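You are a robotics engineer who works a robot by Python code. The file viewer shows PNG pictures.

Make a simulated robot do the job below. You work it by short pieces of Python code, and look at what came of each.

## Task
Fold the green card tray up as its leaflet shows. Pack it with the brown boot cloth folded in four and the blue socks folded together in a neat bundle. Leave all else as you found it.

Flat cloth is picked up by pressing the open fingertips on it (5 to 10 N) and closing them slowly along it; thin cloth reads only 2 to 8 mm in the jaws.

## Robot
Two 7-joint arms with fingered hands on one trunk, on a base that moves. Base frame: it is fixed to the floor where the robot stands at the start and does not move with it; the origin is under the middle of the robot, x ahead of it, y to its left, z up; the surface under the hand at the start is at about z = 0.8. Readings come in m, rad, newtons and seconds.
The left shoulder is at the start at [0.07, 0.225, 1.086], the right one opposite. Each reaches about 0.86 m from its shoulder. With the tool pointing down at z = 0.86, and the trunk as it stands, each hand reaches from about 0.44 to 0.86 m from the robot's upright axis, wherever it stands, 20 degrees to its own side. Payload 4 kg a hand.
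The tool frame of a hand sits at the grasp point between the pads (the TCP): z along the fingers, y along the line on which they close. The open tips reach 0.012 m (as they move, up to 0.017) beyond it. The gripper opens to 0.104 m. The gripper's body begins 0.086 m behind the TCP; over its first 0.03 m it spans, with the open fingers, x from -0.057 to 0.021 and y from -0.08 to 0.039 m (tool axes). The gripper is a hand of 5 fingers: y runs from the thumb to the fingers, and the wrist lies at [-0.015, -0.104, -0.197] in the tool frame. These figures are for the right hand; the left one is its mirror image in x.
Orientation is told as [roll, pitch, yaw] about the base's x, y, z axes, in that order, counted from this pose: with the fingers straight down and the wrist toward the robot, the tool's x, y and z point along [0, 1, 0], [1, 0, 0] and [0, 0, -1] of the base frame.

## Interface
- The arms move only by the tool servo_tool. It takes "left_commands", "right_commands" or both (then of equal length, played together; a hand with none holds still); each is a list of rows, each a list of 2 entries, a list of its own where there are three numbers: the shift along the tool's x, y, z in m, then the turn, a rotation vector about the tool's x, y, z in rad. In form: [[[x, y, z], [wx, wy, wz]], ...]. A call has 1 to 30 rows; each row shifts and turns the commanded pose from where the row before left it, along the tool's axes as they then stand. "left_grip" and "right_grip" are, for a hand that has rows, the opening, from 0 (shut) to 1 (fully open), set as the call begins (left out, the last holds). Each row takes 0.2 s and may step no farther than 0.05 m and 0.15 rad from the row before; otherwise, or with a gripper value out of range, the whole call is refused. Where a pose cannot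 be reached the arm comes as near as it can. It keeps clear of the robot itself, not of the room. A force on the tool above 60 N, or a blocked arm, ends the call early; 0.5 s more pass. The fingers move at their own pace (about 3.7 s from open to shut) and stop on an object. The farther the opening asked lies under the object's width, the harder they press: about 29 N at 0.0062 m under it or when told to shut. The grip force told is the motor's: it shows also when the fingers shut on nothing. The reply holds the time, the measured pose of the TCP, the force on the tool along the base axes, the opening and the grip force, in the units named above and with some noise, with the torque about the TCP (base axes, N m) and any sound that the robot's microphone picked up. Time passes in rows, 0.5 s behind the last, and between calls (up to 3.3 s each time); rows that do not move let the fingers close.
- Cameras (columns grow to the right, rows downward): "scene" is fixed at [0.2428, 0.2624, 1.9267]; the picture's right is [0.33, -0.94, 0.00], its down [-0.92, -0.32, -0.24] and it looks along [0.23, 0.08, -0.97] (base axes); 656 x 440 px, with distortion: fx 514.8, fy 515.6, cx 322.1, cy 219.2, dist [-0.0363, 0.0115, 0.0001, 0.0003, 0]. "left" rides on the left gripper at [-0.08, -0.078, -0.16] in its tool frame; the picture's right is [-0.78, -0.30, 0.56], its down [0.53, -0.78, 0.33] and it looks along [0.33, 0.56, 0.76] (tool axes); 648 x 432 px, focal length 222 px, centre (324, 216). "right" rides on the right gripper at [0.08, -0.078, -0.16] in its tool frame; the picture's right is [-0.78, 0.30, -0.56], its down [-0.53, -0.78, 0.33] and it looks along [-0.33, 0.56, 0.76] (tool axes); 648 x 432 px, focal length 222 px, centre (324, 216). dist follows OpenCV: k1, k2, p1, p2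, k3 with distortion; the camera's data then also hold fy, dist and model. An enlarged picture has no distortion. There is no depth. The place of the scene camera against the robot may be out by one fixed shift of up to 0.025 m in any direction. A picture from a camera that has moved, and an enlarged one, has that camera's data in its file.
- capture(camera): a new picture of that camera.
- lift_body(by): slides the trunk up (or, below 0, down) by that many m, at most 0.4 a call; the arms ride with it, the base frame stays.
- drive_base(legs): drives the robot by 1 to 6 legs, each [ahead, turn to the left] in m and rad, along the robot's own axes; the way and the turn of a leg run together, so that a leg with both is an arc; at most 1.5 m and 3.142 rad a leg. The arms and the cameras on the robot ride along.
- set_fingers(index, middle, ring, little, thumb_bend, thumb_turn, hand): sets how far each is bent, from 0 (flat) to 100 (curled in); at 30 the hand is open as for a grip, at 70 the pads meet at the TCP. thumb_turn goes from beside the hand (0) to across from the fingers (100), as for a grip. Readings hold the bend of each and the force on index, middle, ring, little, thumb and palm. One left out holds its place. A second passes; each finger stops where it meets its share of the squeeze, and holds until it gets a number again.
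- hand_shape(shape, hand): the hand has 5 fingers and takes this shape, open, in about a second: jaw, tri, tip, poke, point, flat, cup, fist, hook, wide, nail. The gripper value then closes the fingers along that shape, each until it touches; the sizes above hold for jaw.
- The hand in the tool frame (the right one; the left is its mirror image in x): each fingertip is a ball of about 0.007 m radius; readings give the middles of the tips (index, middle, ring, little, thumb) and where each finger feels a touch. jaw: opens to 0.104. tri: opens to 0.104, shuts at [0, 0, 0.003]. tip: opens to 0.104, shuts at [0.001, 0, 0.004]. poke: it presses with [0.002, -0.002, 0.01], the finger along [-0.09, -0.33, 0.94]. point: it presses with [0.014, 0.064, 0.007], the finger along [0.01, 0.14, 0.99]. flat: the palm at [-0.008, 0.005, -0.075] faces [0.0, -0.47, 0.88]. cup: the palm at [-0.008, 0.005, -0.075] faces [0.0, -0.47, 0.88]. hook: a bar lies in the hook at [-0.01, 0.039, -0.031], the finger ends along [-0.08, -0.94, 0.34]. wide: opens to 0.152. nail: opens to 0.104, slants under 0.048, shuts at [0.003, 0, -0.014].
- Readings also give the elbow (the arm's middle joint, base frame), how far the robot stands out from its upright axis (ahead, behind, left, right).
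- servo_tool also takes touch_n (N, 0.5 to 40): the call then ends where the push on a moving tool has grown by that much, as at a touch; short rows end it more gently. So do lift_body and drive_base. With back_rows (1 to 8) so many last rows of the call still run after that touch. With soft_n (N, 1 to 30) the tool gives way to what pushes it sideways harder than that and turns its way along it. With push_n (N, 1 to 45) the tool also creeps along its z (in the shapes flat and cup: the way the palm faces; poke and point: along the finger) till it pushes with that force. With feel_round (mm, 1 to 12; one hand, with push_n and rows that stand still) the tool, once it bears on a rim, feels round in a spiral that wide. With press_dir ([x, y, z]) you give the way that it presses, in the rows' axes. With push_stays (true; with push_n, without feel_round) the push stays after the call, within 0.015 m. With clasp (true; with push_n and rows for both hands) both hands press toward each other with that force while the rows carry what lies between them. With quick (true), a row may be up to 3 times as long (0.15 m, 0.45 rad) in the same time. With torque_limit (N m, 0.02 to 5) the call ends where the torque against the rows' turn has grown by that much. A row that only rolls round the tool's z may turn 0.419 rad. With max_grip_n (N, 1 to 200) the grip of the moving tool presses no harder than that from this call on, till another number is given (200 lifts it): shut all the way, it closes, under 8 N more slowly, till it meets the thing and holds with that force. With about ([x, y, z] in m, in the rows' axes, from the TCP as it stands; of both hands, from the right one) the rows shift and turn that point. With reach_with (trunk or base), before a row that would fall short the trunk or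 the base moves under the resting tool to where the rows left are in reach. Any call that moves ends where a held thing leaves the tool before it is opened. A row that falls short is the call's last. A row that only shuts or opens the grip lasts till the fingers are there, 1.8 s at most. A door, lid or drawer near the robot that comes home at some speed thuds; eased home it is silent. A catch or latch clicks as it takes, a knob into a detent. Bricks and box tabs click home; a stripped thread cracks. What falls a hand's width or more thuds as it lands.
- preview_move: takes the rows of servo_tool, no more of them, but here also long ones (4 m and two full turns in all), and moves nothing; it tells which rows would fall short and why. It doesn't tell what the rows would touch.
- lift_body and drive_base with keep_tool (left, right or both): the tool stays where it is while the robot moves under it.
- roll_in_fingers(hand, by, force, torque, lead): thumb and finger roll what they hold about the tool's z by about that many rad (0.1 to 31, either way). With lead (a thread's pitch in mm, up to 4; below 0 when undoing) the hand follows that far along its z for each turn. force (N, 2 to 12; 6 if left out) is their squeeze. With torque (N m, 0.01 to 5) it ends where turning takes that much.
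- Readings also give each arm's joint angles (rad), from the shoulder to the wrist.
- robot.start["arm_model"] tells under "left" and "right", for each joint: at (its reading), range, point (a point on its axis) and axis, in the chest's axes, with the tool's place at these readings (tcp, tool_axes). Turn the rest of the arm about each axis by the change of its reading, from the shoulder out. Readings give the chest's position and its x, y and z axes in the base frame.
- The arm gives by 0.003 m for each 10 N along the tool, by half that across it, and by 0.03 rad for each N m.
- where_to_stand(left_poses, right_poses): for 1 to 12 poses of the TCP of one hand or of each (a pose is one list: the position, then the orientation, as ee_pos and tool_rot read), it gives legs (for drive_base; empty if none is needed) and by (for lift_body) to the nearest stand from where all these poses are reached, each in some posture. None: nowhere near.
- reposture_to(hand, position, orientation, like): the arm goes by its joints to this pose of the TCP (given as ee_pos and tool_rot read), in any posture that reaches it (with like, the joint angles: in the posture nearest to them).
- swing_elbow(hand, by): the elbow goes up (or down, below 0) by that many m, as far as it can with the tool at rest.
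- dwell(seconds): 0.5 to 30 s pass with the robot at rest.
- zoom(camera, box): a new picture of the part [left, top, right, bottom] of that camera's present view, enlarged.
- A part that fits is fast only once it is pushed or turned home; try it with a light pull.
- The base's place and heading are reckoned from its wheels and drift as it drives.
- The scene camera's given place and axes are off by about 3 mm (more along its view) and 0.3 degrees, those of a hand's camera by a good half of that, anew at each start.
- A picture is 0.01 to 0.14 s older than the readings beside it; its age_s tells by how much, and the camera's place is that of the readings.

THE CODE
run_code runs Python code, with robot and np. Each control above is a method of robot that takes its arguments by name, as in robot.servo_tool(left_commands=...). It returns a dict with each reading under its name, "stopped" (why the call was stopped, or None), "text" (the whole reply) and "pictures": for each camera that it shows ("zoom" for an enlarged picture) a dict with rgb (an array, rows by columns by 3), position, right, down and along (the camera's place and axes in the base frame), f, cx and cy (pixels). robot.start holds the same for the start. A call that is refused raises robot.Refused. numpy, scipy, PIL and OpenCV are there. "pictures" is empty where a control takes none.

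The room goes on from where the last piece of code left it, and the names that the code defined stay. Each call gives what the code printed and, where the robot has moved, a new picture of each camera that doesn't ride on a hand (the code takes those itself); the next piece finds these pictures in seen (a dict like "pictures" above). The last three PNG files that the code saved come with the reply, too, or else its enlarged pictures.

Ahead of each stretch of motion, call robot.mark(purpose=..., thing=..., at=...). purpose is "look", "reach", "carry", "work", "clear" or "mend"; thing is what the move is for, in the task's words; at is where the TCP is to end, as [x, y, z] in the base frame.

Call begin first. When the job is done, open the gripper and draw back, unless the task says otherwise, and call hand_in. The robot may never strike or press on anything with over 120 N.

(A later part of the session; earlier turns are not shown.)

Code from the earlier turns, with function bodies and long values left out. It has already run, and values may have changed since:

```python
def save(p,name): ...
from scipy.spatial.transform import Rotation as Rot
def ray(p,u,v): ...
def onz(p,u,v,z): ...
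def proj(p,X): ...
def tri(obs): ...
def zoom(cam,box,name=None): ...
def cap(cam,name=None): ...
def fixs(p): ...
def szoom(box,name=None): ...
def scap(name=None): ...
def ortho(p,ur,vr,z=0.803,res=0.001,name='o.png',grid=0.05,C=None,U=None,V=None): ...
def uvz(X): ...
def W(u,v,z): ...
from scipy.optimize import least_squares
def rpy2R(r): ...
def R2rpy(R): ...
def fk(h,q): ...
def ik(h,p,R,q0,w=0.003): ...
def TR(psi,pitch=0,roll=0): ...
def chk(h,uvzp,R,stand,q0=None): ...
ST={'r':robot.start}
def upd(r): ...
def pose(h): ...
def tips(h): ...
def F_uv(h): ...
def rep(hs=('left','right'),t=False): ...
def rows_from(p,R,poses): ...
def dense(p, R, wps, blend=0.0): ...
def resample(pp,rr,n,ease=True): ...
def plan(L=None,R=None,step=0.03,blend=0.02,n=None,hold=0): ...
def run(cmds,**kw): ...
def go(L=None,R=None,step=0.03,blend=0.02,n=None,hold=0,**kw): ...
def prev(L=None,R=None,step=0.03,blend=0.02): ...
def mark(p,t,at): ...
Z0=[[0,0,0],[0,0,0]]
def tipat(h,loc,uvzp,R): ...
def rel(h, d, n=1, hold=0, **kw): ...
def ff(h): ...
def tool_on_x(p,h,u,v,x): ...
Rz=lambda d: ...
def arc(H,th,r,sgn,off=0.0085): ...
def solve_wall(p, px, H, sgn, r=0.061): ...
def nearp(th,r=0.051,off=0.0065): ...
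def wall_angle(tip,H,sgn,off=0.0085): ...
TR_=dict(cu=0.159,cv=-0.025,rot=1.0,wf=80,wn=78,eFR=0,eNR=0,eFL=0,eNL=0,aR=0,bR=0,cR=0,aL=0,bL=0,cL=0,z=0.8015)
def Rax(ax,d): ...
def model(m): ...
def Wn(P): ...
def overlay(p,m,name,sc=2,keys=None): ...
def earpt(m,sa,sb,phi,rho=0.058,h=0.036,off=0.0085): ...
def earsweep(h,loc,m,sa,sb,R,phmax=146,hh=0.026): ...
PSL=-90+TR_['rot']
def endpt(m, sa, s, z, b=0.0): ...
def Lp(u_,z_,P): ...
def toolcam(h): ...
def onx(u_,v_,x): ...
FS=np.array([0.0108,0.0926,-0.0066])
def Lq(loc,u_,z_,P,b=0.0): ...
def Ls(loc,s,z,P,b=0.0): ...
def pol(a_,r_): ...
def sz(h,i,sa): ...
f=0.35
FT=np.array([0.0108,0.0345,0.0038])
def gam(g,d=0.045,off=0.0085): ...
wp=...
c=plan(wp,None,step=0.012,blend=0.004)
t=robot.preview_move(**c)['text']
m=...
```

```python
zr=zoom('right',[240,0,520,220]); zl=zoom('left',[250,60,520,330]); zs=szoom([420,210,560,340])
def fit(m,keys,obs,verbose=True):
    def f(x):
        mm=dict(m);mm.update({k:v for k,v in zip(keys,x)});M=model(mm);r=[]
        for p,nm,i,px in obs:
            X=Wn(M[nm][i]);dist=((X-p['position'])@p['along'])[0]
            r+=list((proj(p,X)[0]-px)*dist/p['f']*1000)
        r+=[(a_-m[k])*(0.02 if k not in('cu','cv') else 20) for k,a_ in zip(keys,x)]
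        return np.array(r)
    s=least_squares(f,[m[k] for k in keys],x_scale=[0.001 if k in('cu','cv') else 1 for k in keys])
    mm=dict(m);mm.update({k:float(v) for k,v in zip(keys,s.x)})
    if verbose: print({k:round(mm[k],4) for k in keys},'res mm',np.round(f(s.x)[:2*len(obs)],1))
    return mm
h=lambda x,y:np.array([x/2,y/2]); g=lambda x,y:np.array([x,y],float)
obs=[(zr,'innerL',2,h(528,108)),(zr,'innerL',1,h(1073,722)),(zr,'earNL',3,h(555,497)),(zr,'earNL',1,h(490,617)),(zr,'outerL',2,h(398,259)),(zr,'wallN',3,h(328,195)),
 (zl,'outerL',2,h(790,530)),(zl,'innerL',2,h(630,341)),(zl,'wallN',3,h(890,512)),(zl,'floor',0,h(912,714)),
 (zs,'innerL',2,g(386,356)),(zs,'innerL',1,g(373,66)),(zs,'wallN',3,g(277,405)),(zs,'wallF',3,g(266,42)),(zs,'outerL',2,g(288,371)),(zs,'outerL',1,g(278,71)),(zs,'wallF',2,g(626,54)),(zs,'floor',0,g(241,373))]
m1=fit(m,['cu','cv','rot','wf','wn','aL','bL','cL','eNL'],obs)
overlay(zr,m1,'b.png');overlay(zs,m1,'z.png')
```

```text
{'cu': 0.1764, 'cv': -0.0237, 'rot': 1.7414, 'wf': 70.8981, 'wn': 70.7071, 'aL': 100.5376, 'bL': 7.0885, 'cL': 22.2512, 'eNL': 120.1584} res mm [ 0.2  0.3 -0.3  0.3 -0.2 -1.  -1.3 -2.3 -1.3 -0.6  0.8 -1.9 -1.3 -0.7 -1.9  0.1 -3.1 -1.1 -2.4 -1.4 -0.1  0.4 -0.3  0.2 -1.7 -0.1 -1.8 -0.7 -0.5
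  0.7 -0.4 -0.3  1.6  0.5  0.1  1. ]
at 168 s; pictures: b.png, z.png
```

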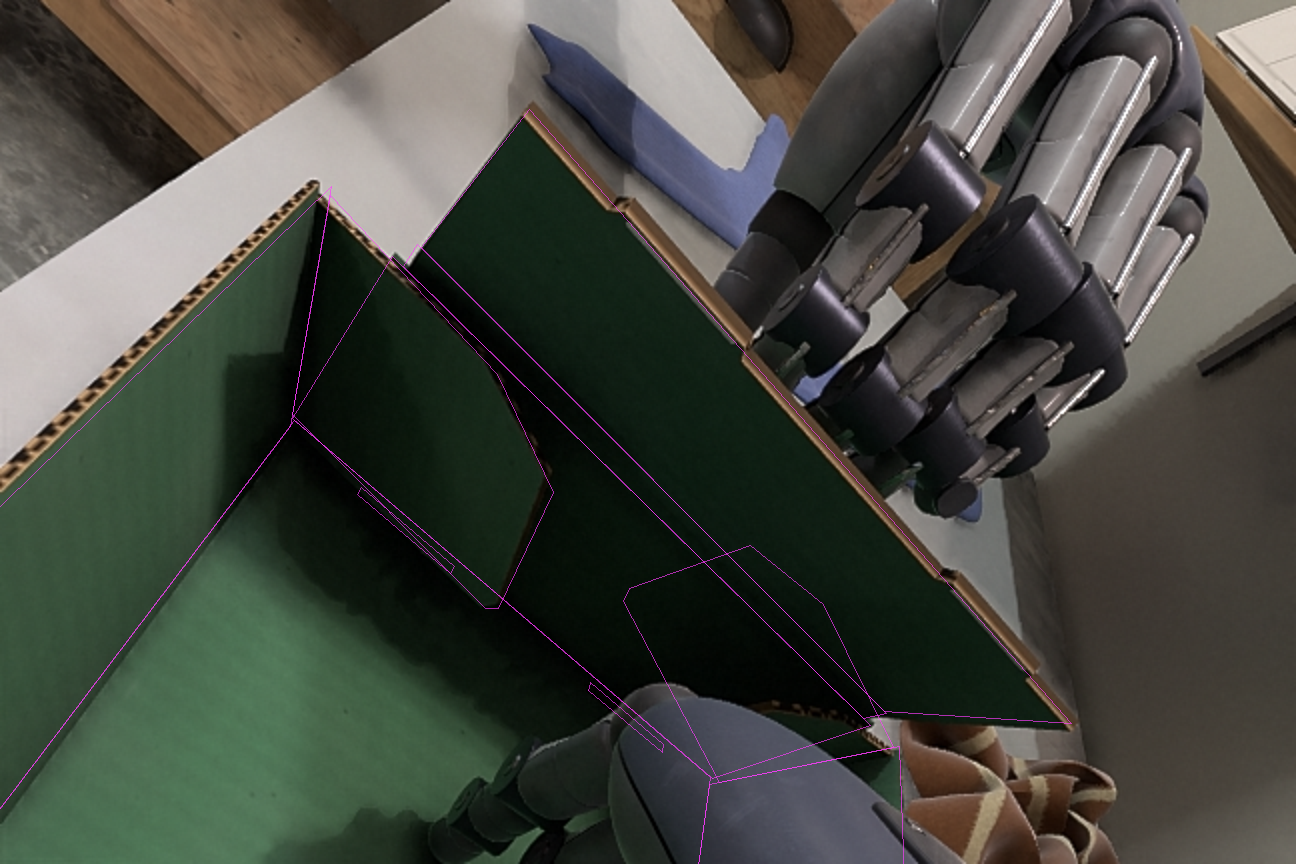

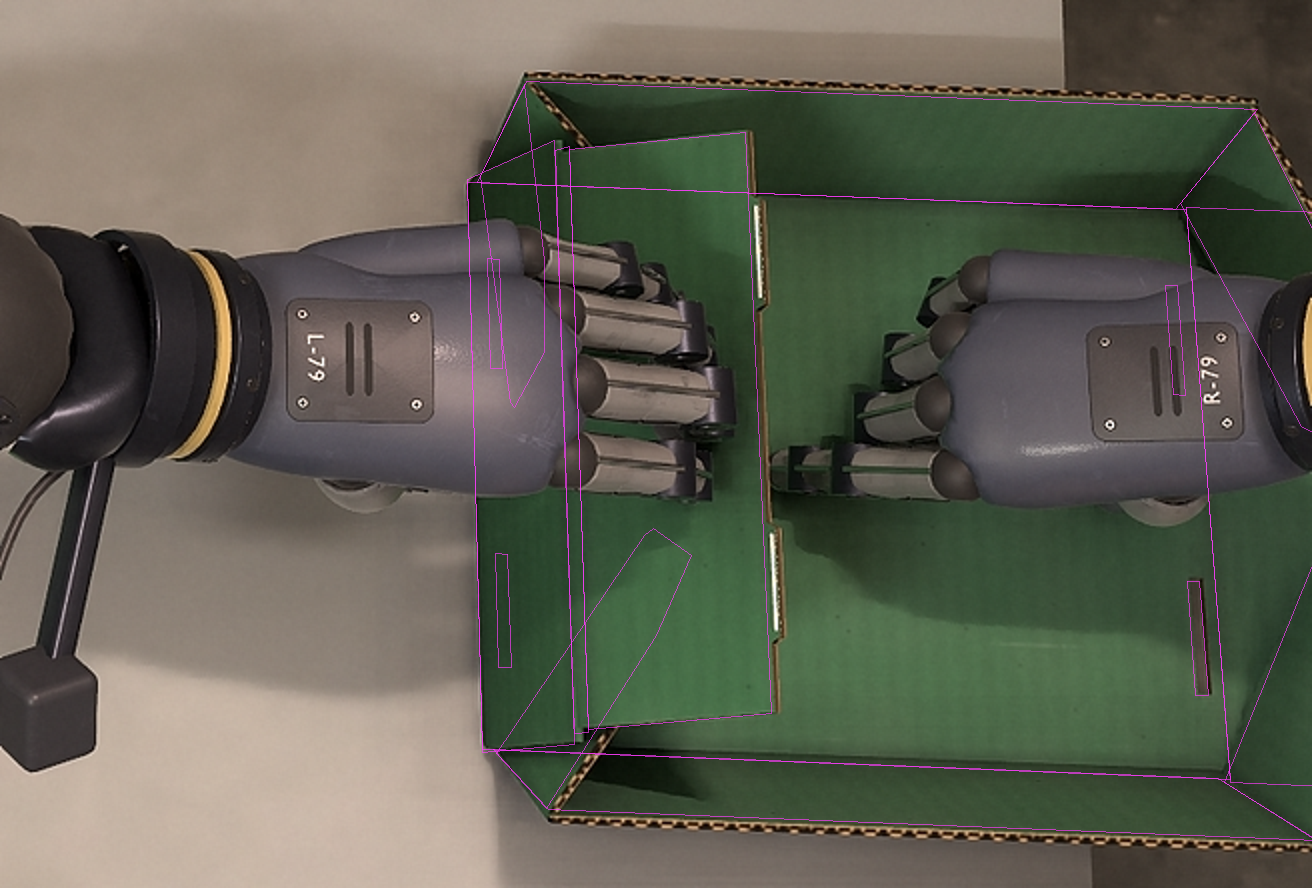

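```python
TR_.update(cu=0.1767,cv=-0.024,rot=1.8,wf=69,wn=69)
wp=[Ls(FT,0.040,0.097,35),Ls(FT,0.0455,0.087,35),Ls(FT,0.047,0.080,34)]
mark('work','green card tray',wp[-1][0])
go(wp,None,step=0.005,blend=0.003); print(sz('left',1,-1),sz('left',4,-1),ff('left'),ST['r']['left_touch']); rep()
m=dict(TR_,aL=95,bL=35,cL=43,eNL=110,eFL=110,wf=75,wn=75)
KL=['outerL','rimL','innerL','earNL','earFL','wall']
zr=zoom('right',[240,20,500,200]);overlay(zr,m,'b.png',keys=KL)
zl=zoom('left',[250,60,520,330]);overlay(zl,m,'c.png',keys=KL)
zs=szoom([420,210,560,340]);overlay(zs,m,'z.png',keys=KL)
```

```text
[ 0.0484  0.0847 -0.0004] [-0.0103  0.0451 -0.012 ] [0.5 7.  0.  0.1 0.1 0. ] [[-0.01, 0.0353, 0.0117], [0.0084, 0.0353, 0.0124], None, None, None]
t 169.7 stopped None
   | left joints allow a turn about the tool's z of: [2.967, 0.0]
  left uvz [ 0.076  -0.0385  0.8684] rot [0.007, -0.607, -1.276] F [-2.4  1.2  6.1] w 0.0551 gf 0.2 ff [0.5, 7.0, 0.0, 0.1, 0.1, 0.0] elb [-0.42 -0.12  0.96]
  right uvz [ 0.2073 -0.0227  0.8117] rot [-0.01, -0.014, 1.867] F [ 2.2  1.3 12.8] w 0.0842 gf 0.0 ff [8.2, 0.1, 0.1, 0.0, 3.2, 0.0] elb [ 0.44 -0.29  1.04]
at 171 s; pictures: scene, b.png, c.png, z.png
```

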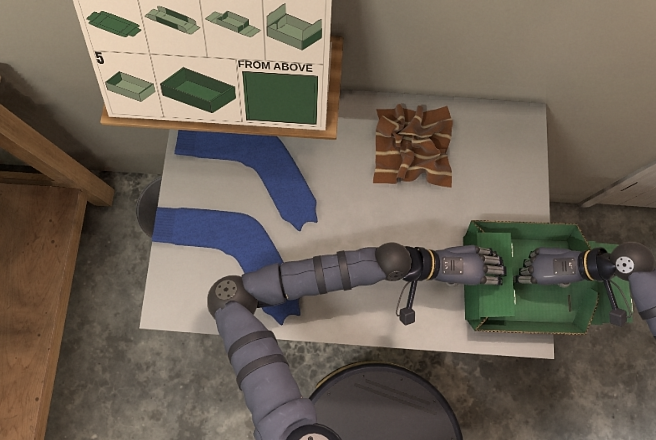

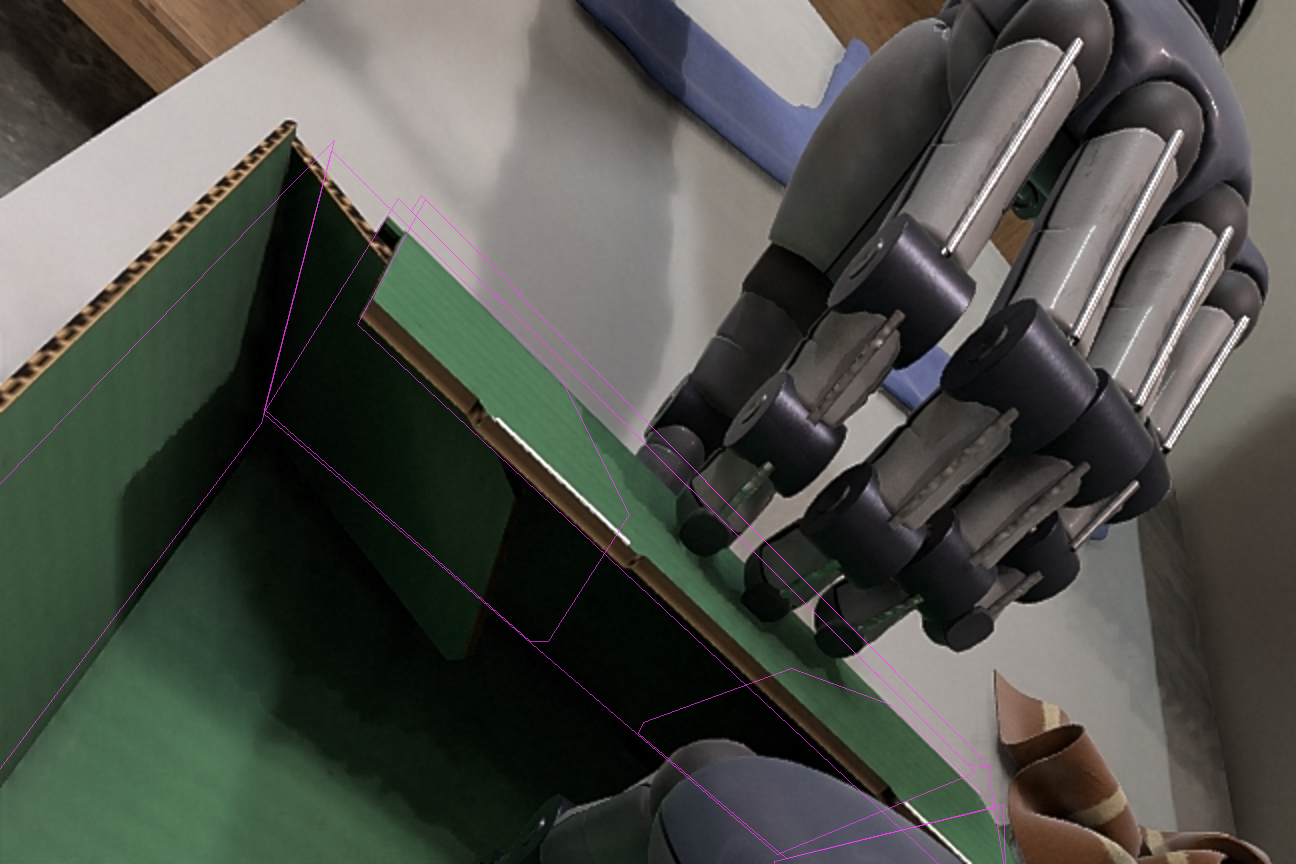

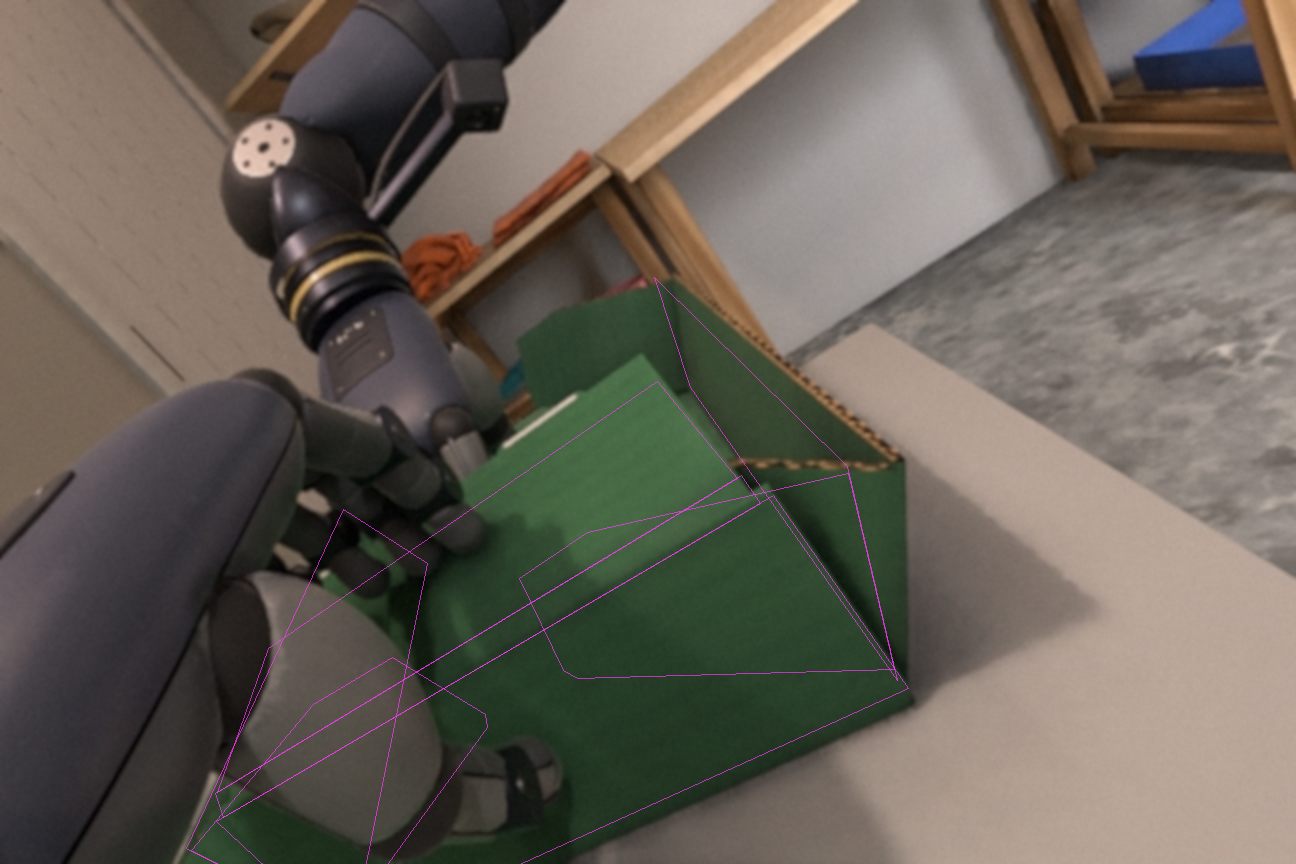

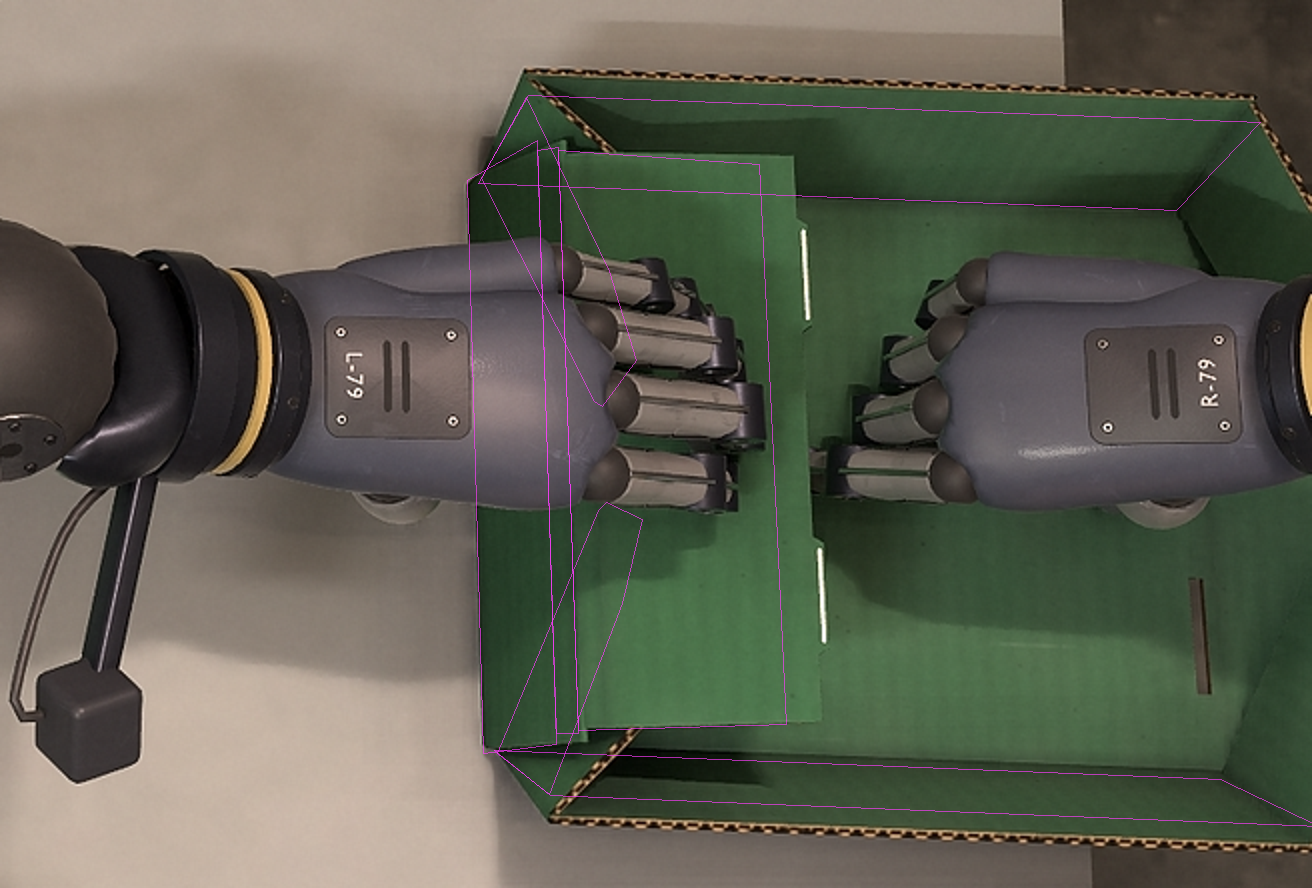

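```python
wp=[Ls(FT,0.047,0.074,32),Ls(FT,0.046,0.068,30)]
mark('work','green card tray',wp[-1][0])
go(wp,None,step=0.004,blend=0.002); print(sz('left',1,-1),sz('left',4,-1),ff('left'),ST['r']['left_touch']); rep()
m=dict(TR_,aL=95,bL=40,cL=45,eNL=125,eFL=125,wf=80,wn=80)
zr=zoom('right',[240,20,500,200]);overlay(zr,m,'b.png',keys=KL)
zl=zoom('left',[250,60,520,330]);overlay(zl,m,'c.png',keys=KL)
zs=szoom([420,210,560,340]);overlay(zs,m,'z.png',keys=KL)
```

```text
[ 0.0496  0.0806 -0.0002] [-0.0133  0.0439 -0.0117] [ 3.1 17.3  0.   0.   0.   0. ] [[-0.0092, 0.0371, 0.0116], [0.0073, 0.0386, 0.0117], None, None, None]
t 172.7 stopped None
   | left joints allow a turn about the tool's z of: [2.967, 0.0]
  left uvz [ 0.0742 -0.0383  0.8657] rot [0.014, -0.553, -1.278] F [-1.9  0.7 19.4] w 0.058 gf 0.1 ff [3.1, 17.3, 0.0, 0.0, 0.0, 0.0] elb [-0.42 -0.12  0.96]
  right uvz [ 0.2067 -0.0233  0.8118] rot [-0.012, -0.017, 1.867] F [ 0.8  2.3 14.5] w 0.0853 gf 0.1 ff [9.2, 0.0, 0.0, 0.1, 4.8, 0.0] elb [ 0.44 -0.29  1.04]
at 174 s; pictures: scene, b.png, c.png, z.png
```

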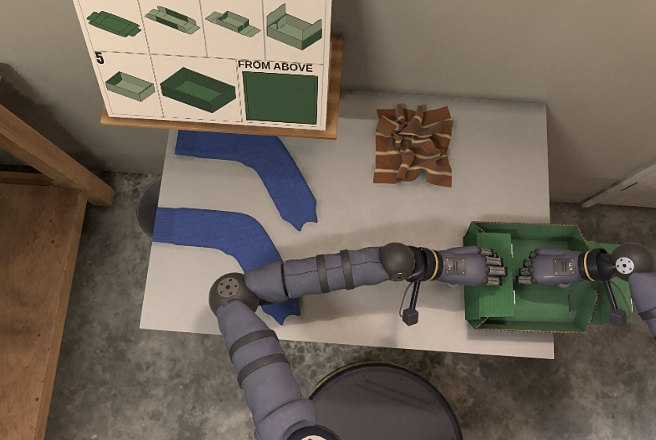

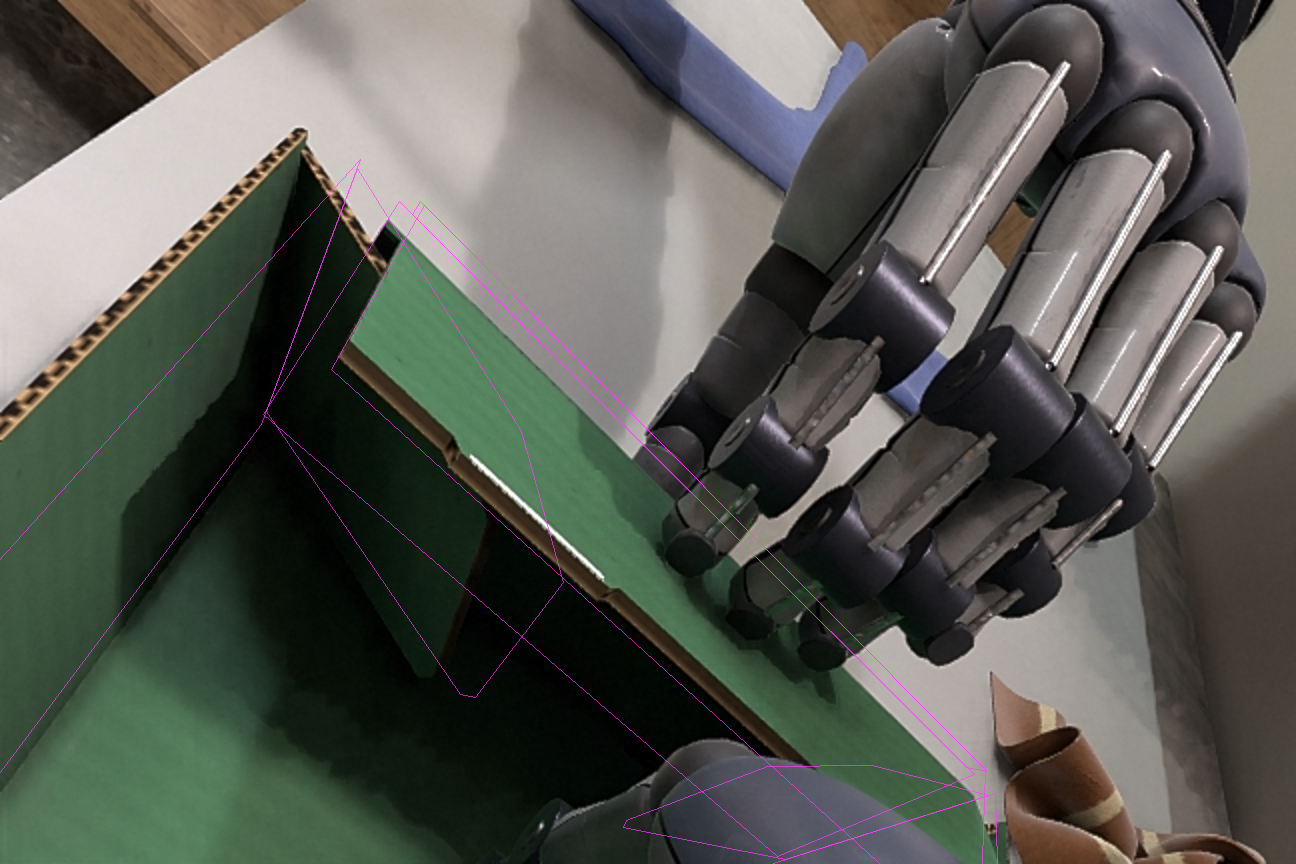

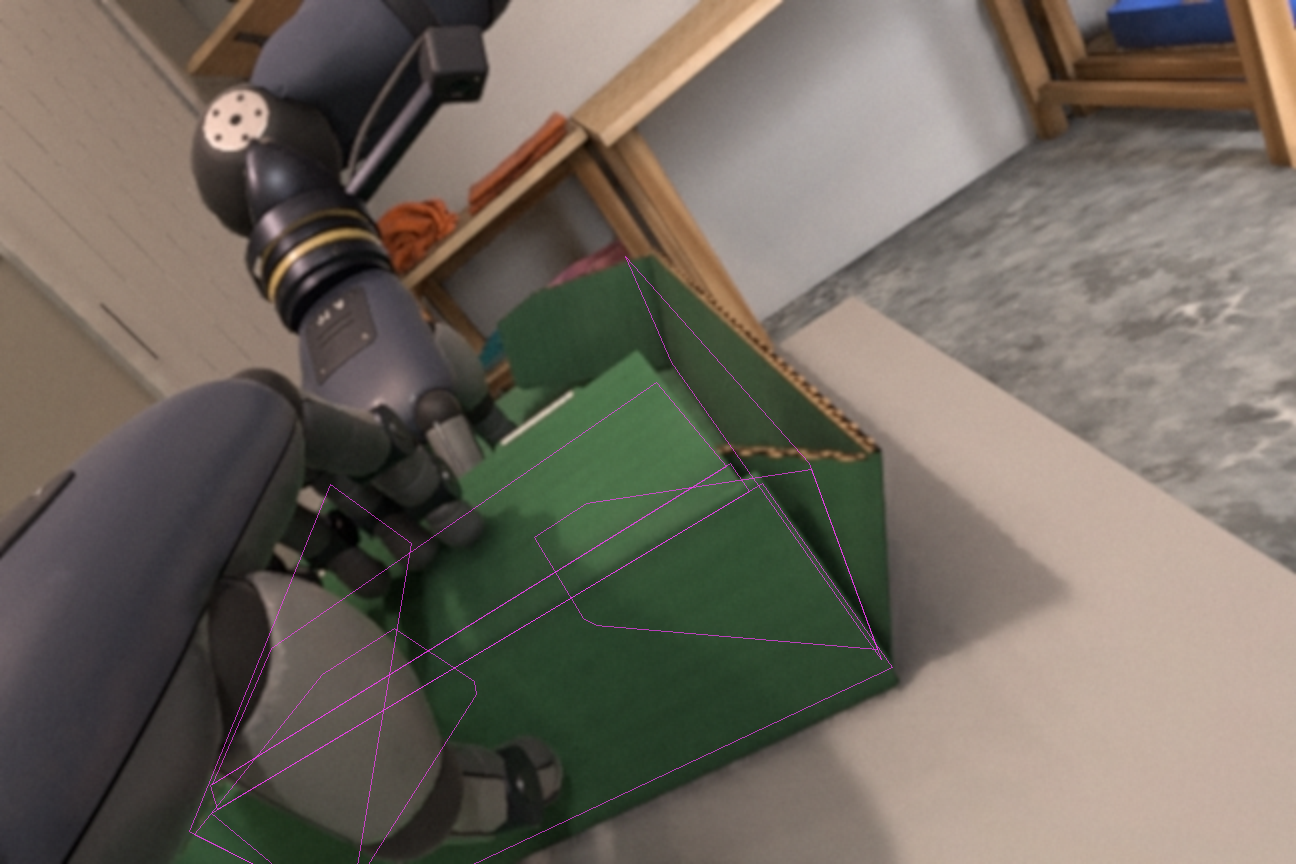

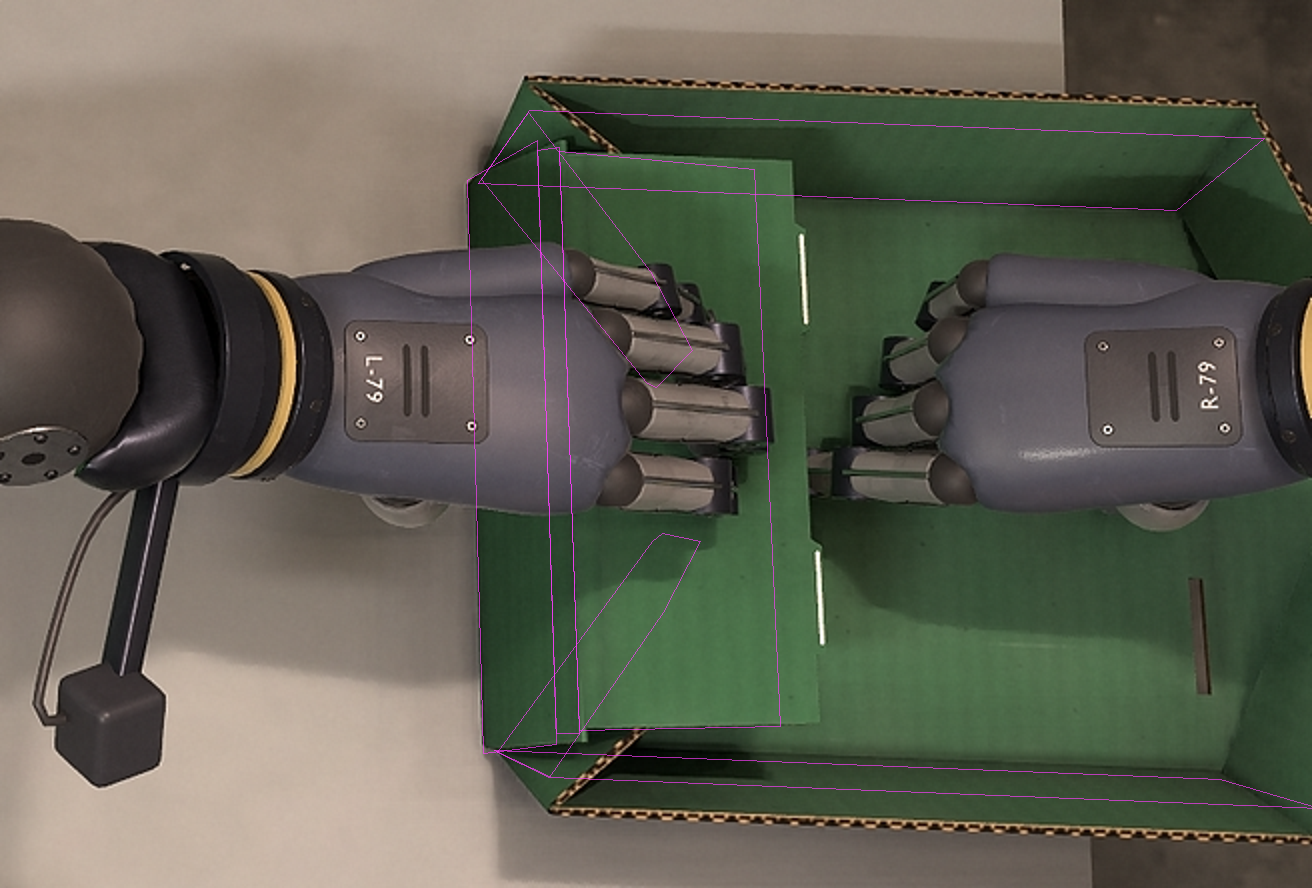

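```python
wp=[Ls(FT,0.044,0.095,33),Ls(FT,0.022,0.109,35),Ls(FT,-0.005,0.110,35),Ls(FT,-0.026,0.103,35)]
mark('mend','green card tray',wp[-1][0])
go(wp,None,step=0.012,blend=0.004); print(sz('left',1,-1),sz('left',4,-1),ff('left'),ST['r']['left_touch']); rep()
m=dict(TR_,aL=72,bL=12,cL=15,eNL=85,eFL=80,wf=71,wn=71)
zr=zoom('right',[240,0,520,220]);overlay(zr,m,'b.png',keys=KL)
zl=zoom('left',[250,60,520,330]);overlay(zl,m,'c.png',keys=KL)
zs=szoom([420,210,560,340]);overlay(zs,m,'z.png',keys=KL)
```

```text
Traceback (most recent call last):
  File "code60", line 4, in <module>
    go(wp,None,step=0.012,blend=0.004); print(sz('left',1,-1),sz('left',4,-1),ff('left'),ST['r']['left_touch']); rep()
                                                                                         ~~~~~~~^^^^^^^^^^^^^^
KeyError: 'left_touch'
at 176 s; pictures: scene
```

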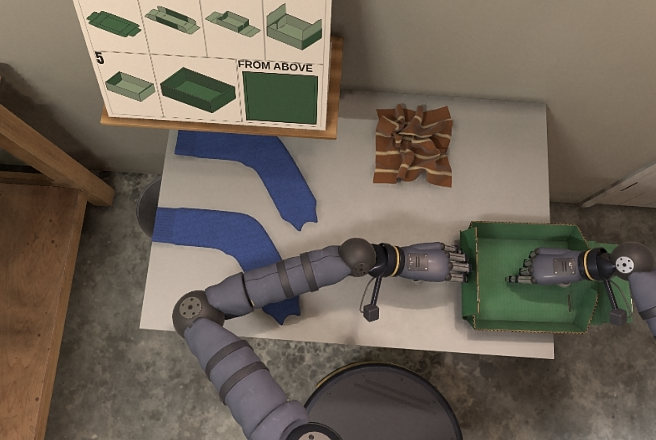

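```python
print(sz('left',1,-1),sz('left',4,-1),ff('left')); rep()
m=dict(TR_,aL=76,bL=5,cL=10,eNL=85,eFL=80,wf=70,wn=70)
zr=zoom('right',[240,0,520,220]);overlay(zr,m,'b.png',keys=KL)
zl=zoom('left',[250,60,520,330]);overlay(zl,m,'c.png',keys=KL)
zs=szoom([420,210,560,340]);overlay(zs,m,'z.png',keys=KL)
```

```text
[-0.025   0.0893  0.0003] [-0.0841  0.0546 -0.0118] [0.  0.3 0.  0.  0.  0. ]
t 176.2 stopped None
   | left joints allow a turn about the tool's z of: [2.967, -0.175]
  left uvz [ 0.0031 -0.0401  0.8767] rot [-0.014, -0.565, -1.264] F [-0.2  1.3 -1.6] w 0.0544 gf 0.2 ff [0.0, 0.3, 0.0, 0.0, 0.0, 0.0] elb [-0.47 -0.16  0.98]
  right uvz [ 0.207  -0.0228  0.8118] rot [-0.009, -0.016, 1.869] F [-0.3  0.1 14.3] w 0.085 gf 0.1 ff [8.1, 0.0, 0.1, 0.0, 5.4, 0.0] elb [ 0.44 -0.29  1.04]
at 179 s; pictures: b.png, c.png, z.png
```

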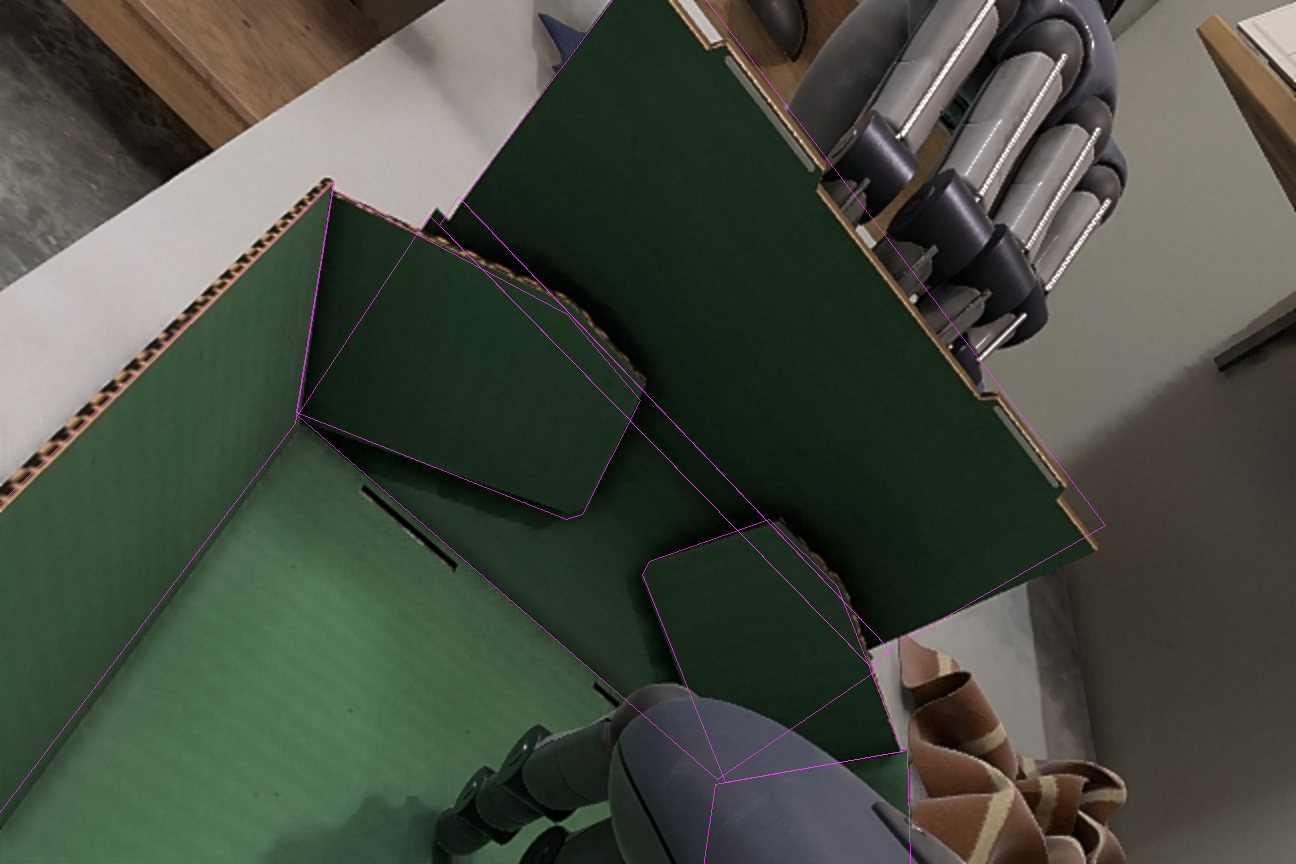

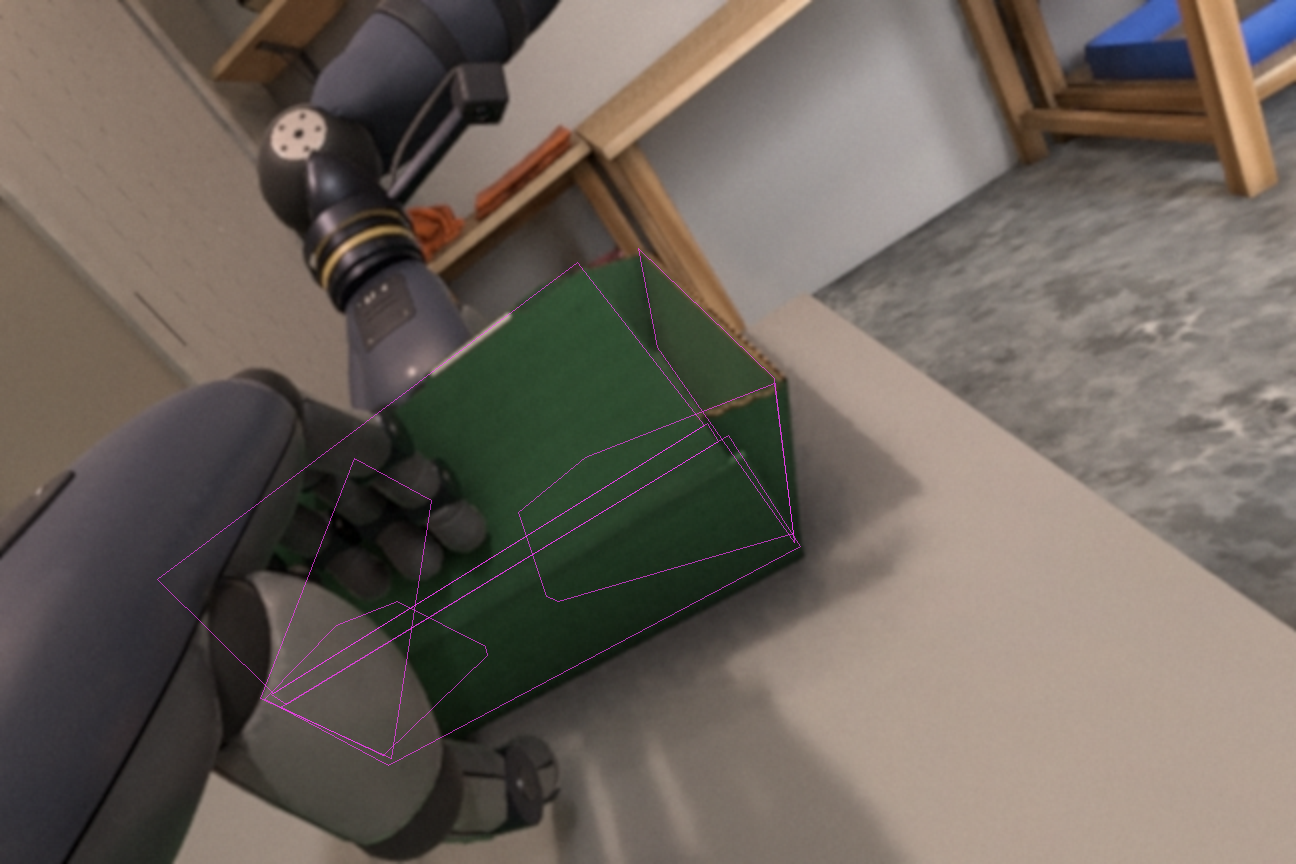

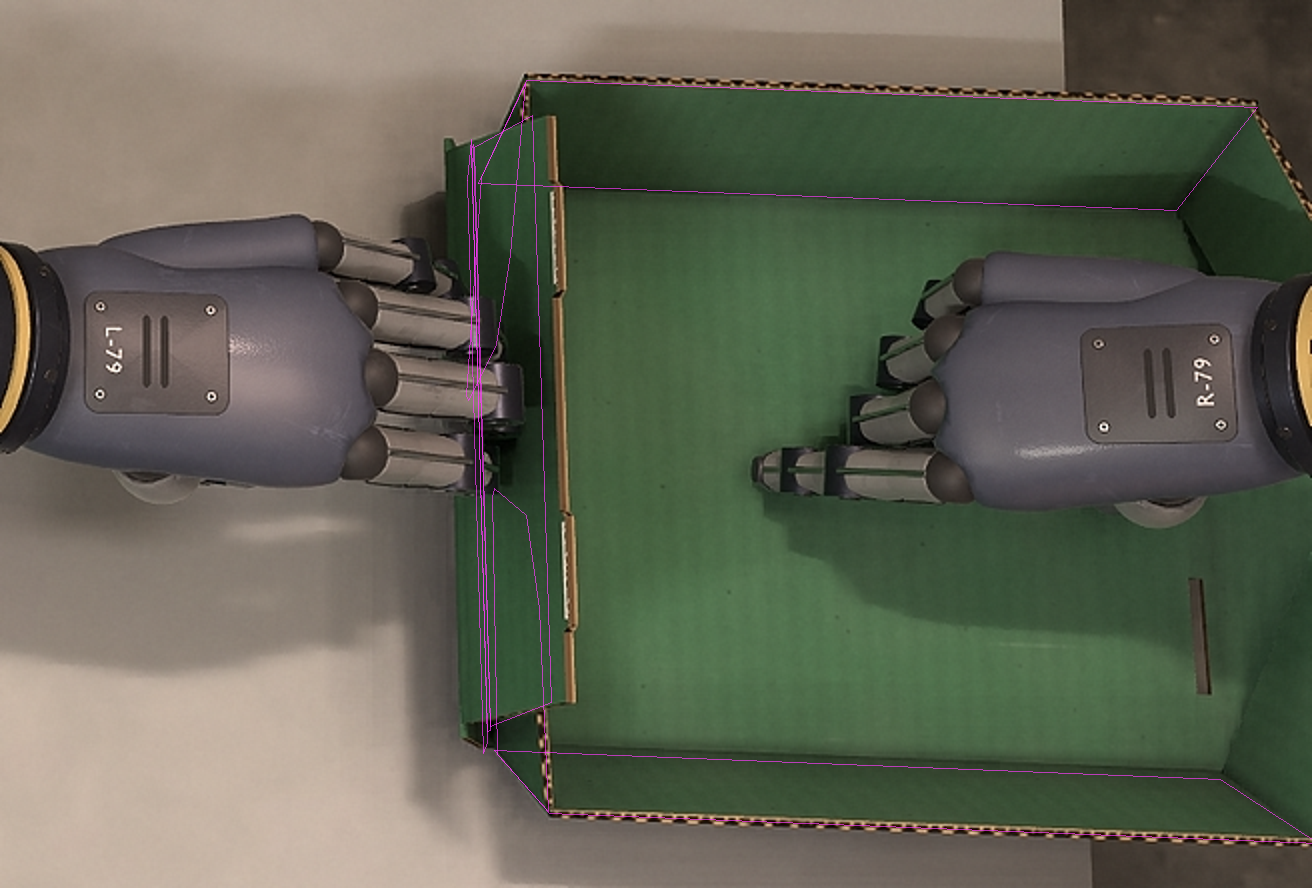

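```python
CMD={}
def meas(h):
    r=ST['r']; return np.array(r[h+'_ee_pos'],float), rpy2R(r[h+'_tool_rot'])
def plan(L=None,R=None,step=0.03,blend=0.02,n=None,hold=0,cmd=False):
    D={};S={}
    for h,w in (('left',L),('right',R)):
        if w is not None:
            S[h]=CMD[h] if (cmd and h in CMD) else meas(h)
            D[h]=dense(*S[h],w,blend)
    if n is None:
        n=max(1,max(int(np.ceil((len(d[0])-1)*0.001/step)) for d in D.values()))
        if n>=4:n+=1
    while True:
        out={h:rows_from(*S[h],resample(*d,n)) for h,d in D.items()}
        if all(np.linalg.norm(r[0])<0.049 and np.linalg.norm(r[1])<0.148 for v in out.values() for r in v): break
        n+=1
    ST['pend']={h:(d[0][-1],d[1][-1]) for h,d in D.items()}
    return {h+'_commands':v+[[[0,0,0],[0,0,0]]]*hold for h,v in out.items()}
def go(L=None,R=None,step=0.03,blend=0.02,n=None,hold=0,cmd=False,check=True,**kw):
    c=plan(L,R,step,blend,n,hold,cmd)
    if check:
        m_=len(next(iter(c.values())))
        t=robot.preview_move(**{k:v[:30] for k,v in c.items()})['text']
        if 'every row' not in t: raise RuntimeError(t)
    r=run(c,**kw); CMD.update(ST['pend'])
    if r['stopped']: print('STOPPED',r['stopped'])
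    return r
def Lt(s,b,z,P,dpsi=0): return (W(*endpt(TR_,-1,s,z-0.8015,b=b)),TR(PSL+dpsi,P))
mark('mend','green card tray',Lt(0.02,-0.145,0.832,5)[0])
go([Lt(-0.075,-0.03,0.872,28),Lt(-0.07,-0.17,0.85,15),Lt(0.02,-0.178,0.832,5)],None,step=0.03,blend=0.015)
go([Lt(0.02,-0.146,0.832,5)],None,step=0.009,cmd=True); rep()
m=dict(TR_,aL=62,bL=12,cL=18,eNL=85,eFL=80,wf=70,wn=90)
zr=cap('right');overlay(zr,m,'b.png',keys=KL)
```

```text
Traceback (most recent call last):
  File "code62", line 31, in <module>
    go([Lt(-0.075,-0.03,0.872,28),Lt(-0.07,-0.17,0.85,15),Lt(0.02,-0.178,0.832,5)],None,step=0.03,blend=0.015)
    ~~^^^^^^^^^^^^^^^^^^^^^^^^^^^^^^^^^^^^^^^^^^^^^^^^^^^^^^^^^^^^^^^^^^^^^^^^^^^^^^^^^^^^^^^^^^^^^^^^^^^^^^^^
  File "code62", line 25, in go
    if 'every row' not in t: raise RuntimeError(t)
                             ^^^^^^^^^^^^^^^^^^^^^
RuntimeError: left hand would fall short: row 6 (row 6: joint 4 at its end (1 is at the shoulder); short by 0.011 m and 0.017 rad; another posture of the arm reaches the last pose; with reach_with the robot looks for a place from which the rows are in reach)
left fingertips at the last pose, as now bent (base frame): [[0.328, -0.086, 0.831], [0.344, -0.081, 0.831], [0.36, -0.077, 0.835], [0.376, -0.073, 0.847], [0.314, -0.019, 0.826]]
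at 179 s; pictures: scene
```

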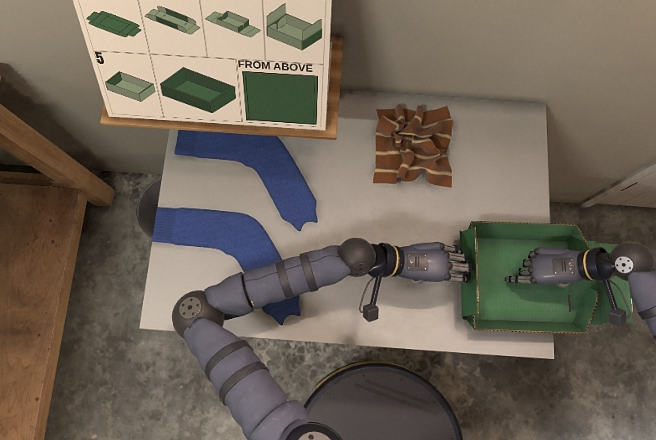

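```python
go([Lt(-0.065,-0.02,0.945,15),Lt(0.025,-0.165,0.945,0),Lt(0.025,-0.18,0.832,0)],None,step=0.035,blend=0.015)
go([Lt(0.025,-0.146,0.832,0)],None,step=0.009,cmd=True); rep()
m=dict(TR_,aL=62,bL=12,cL=18,eNL=85,eFL=80,wf=70,wn=90)
zr=cap('right');overlay(zr,m,'b.png',keys=KL)
```

```text
t 185.9 stopped None
   | left joints allow a turn about the tool's z of: [3.491, -2.269]
  left uvz [ 0.0886 -0.1723  0.8328] rot [0.0, -0.007, -1.276] F [0.1 0.1 0.5] w 0.0547 gf 0.1 ff [0.0, 0.0, 0.1, 1.0, 0.0, 0.0] elb [-0.31 -0.06  1.02]
  right uvz [ 0.2061 -0.023   0.8118] rot [-0.01, -0.014, 1.869] F [-0.1 -0.4 14.4] w 0.0868 gf 0.1 ff [7.8, 0.1, 0.1, 0.0, 5.7, 0.0] elb [ 0.44 -0.29  1.04]
at 186 s; pictures: scene, b.png
```

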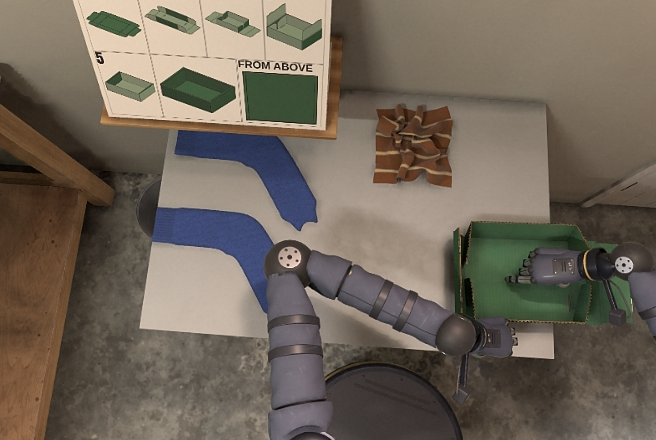

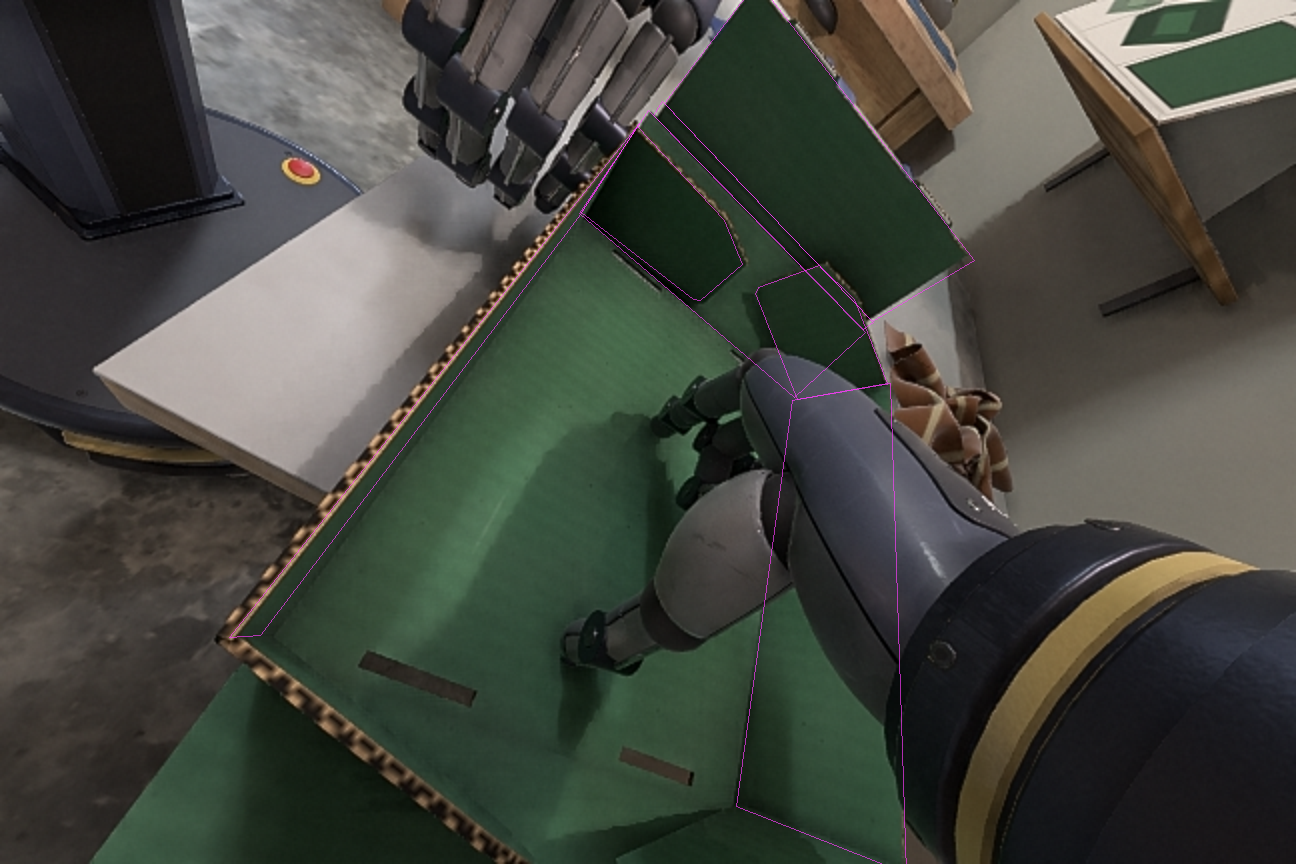

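```python
go([Lt(0.025,-0.142,0.832,0)],None,n=2,hold=4,cmd=True); print(ff('left'))
go([Lt(0.025,-0.172,0.832,0)],None,step=0.007,cmd=True); rep(['left'])
m=dict(TR_,aL=62,bL=12,cL=18,eNL=85,eFL=80,wf=70,wn=79)
zr=cap('right');overlay(zr,m,'b.png',keys=KL)
zs=szoom([420,210,640,350]);overlay(zs,m,'z.png',keys=KL)
```

```text
[0.  0.  0.  1.4 0.  0. ]
t 191.3 stopped None
   | left joints allow a turn about the tool's z of: [3.665, -2.094]
  left uvz [ 0.0894 -0.1983  0.832 ] rot [-0.002, -0.005, -1.274] F [-1.3  0.6  0.6] w 0.0547 gf 0.0 ff [0.1, 0.0, 0.0, 0.0, 0.0, 0.0] elb [-0.3  -0.06  1.01]
at 192 s; pictures: scene, b.png, z.png
```

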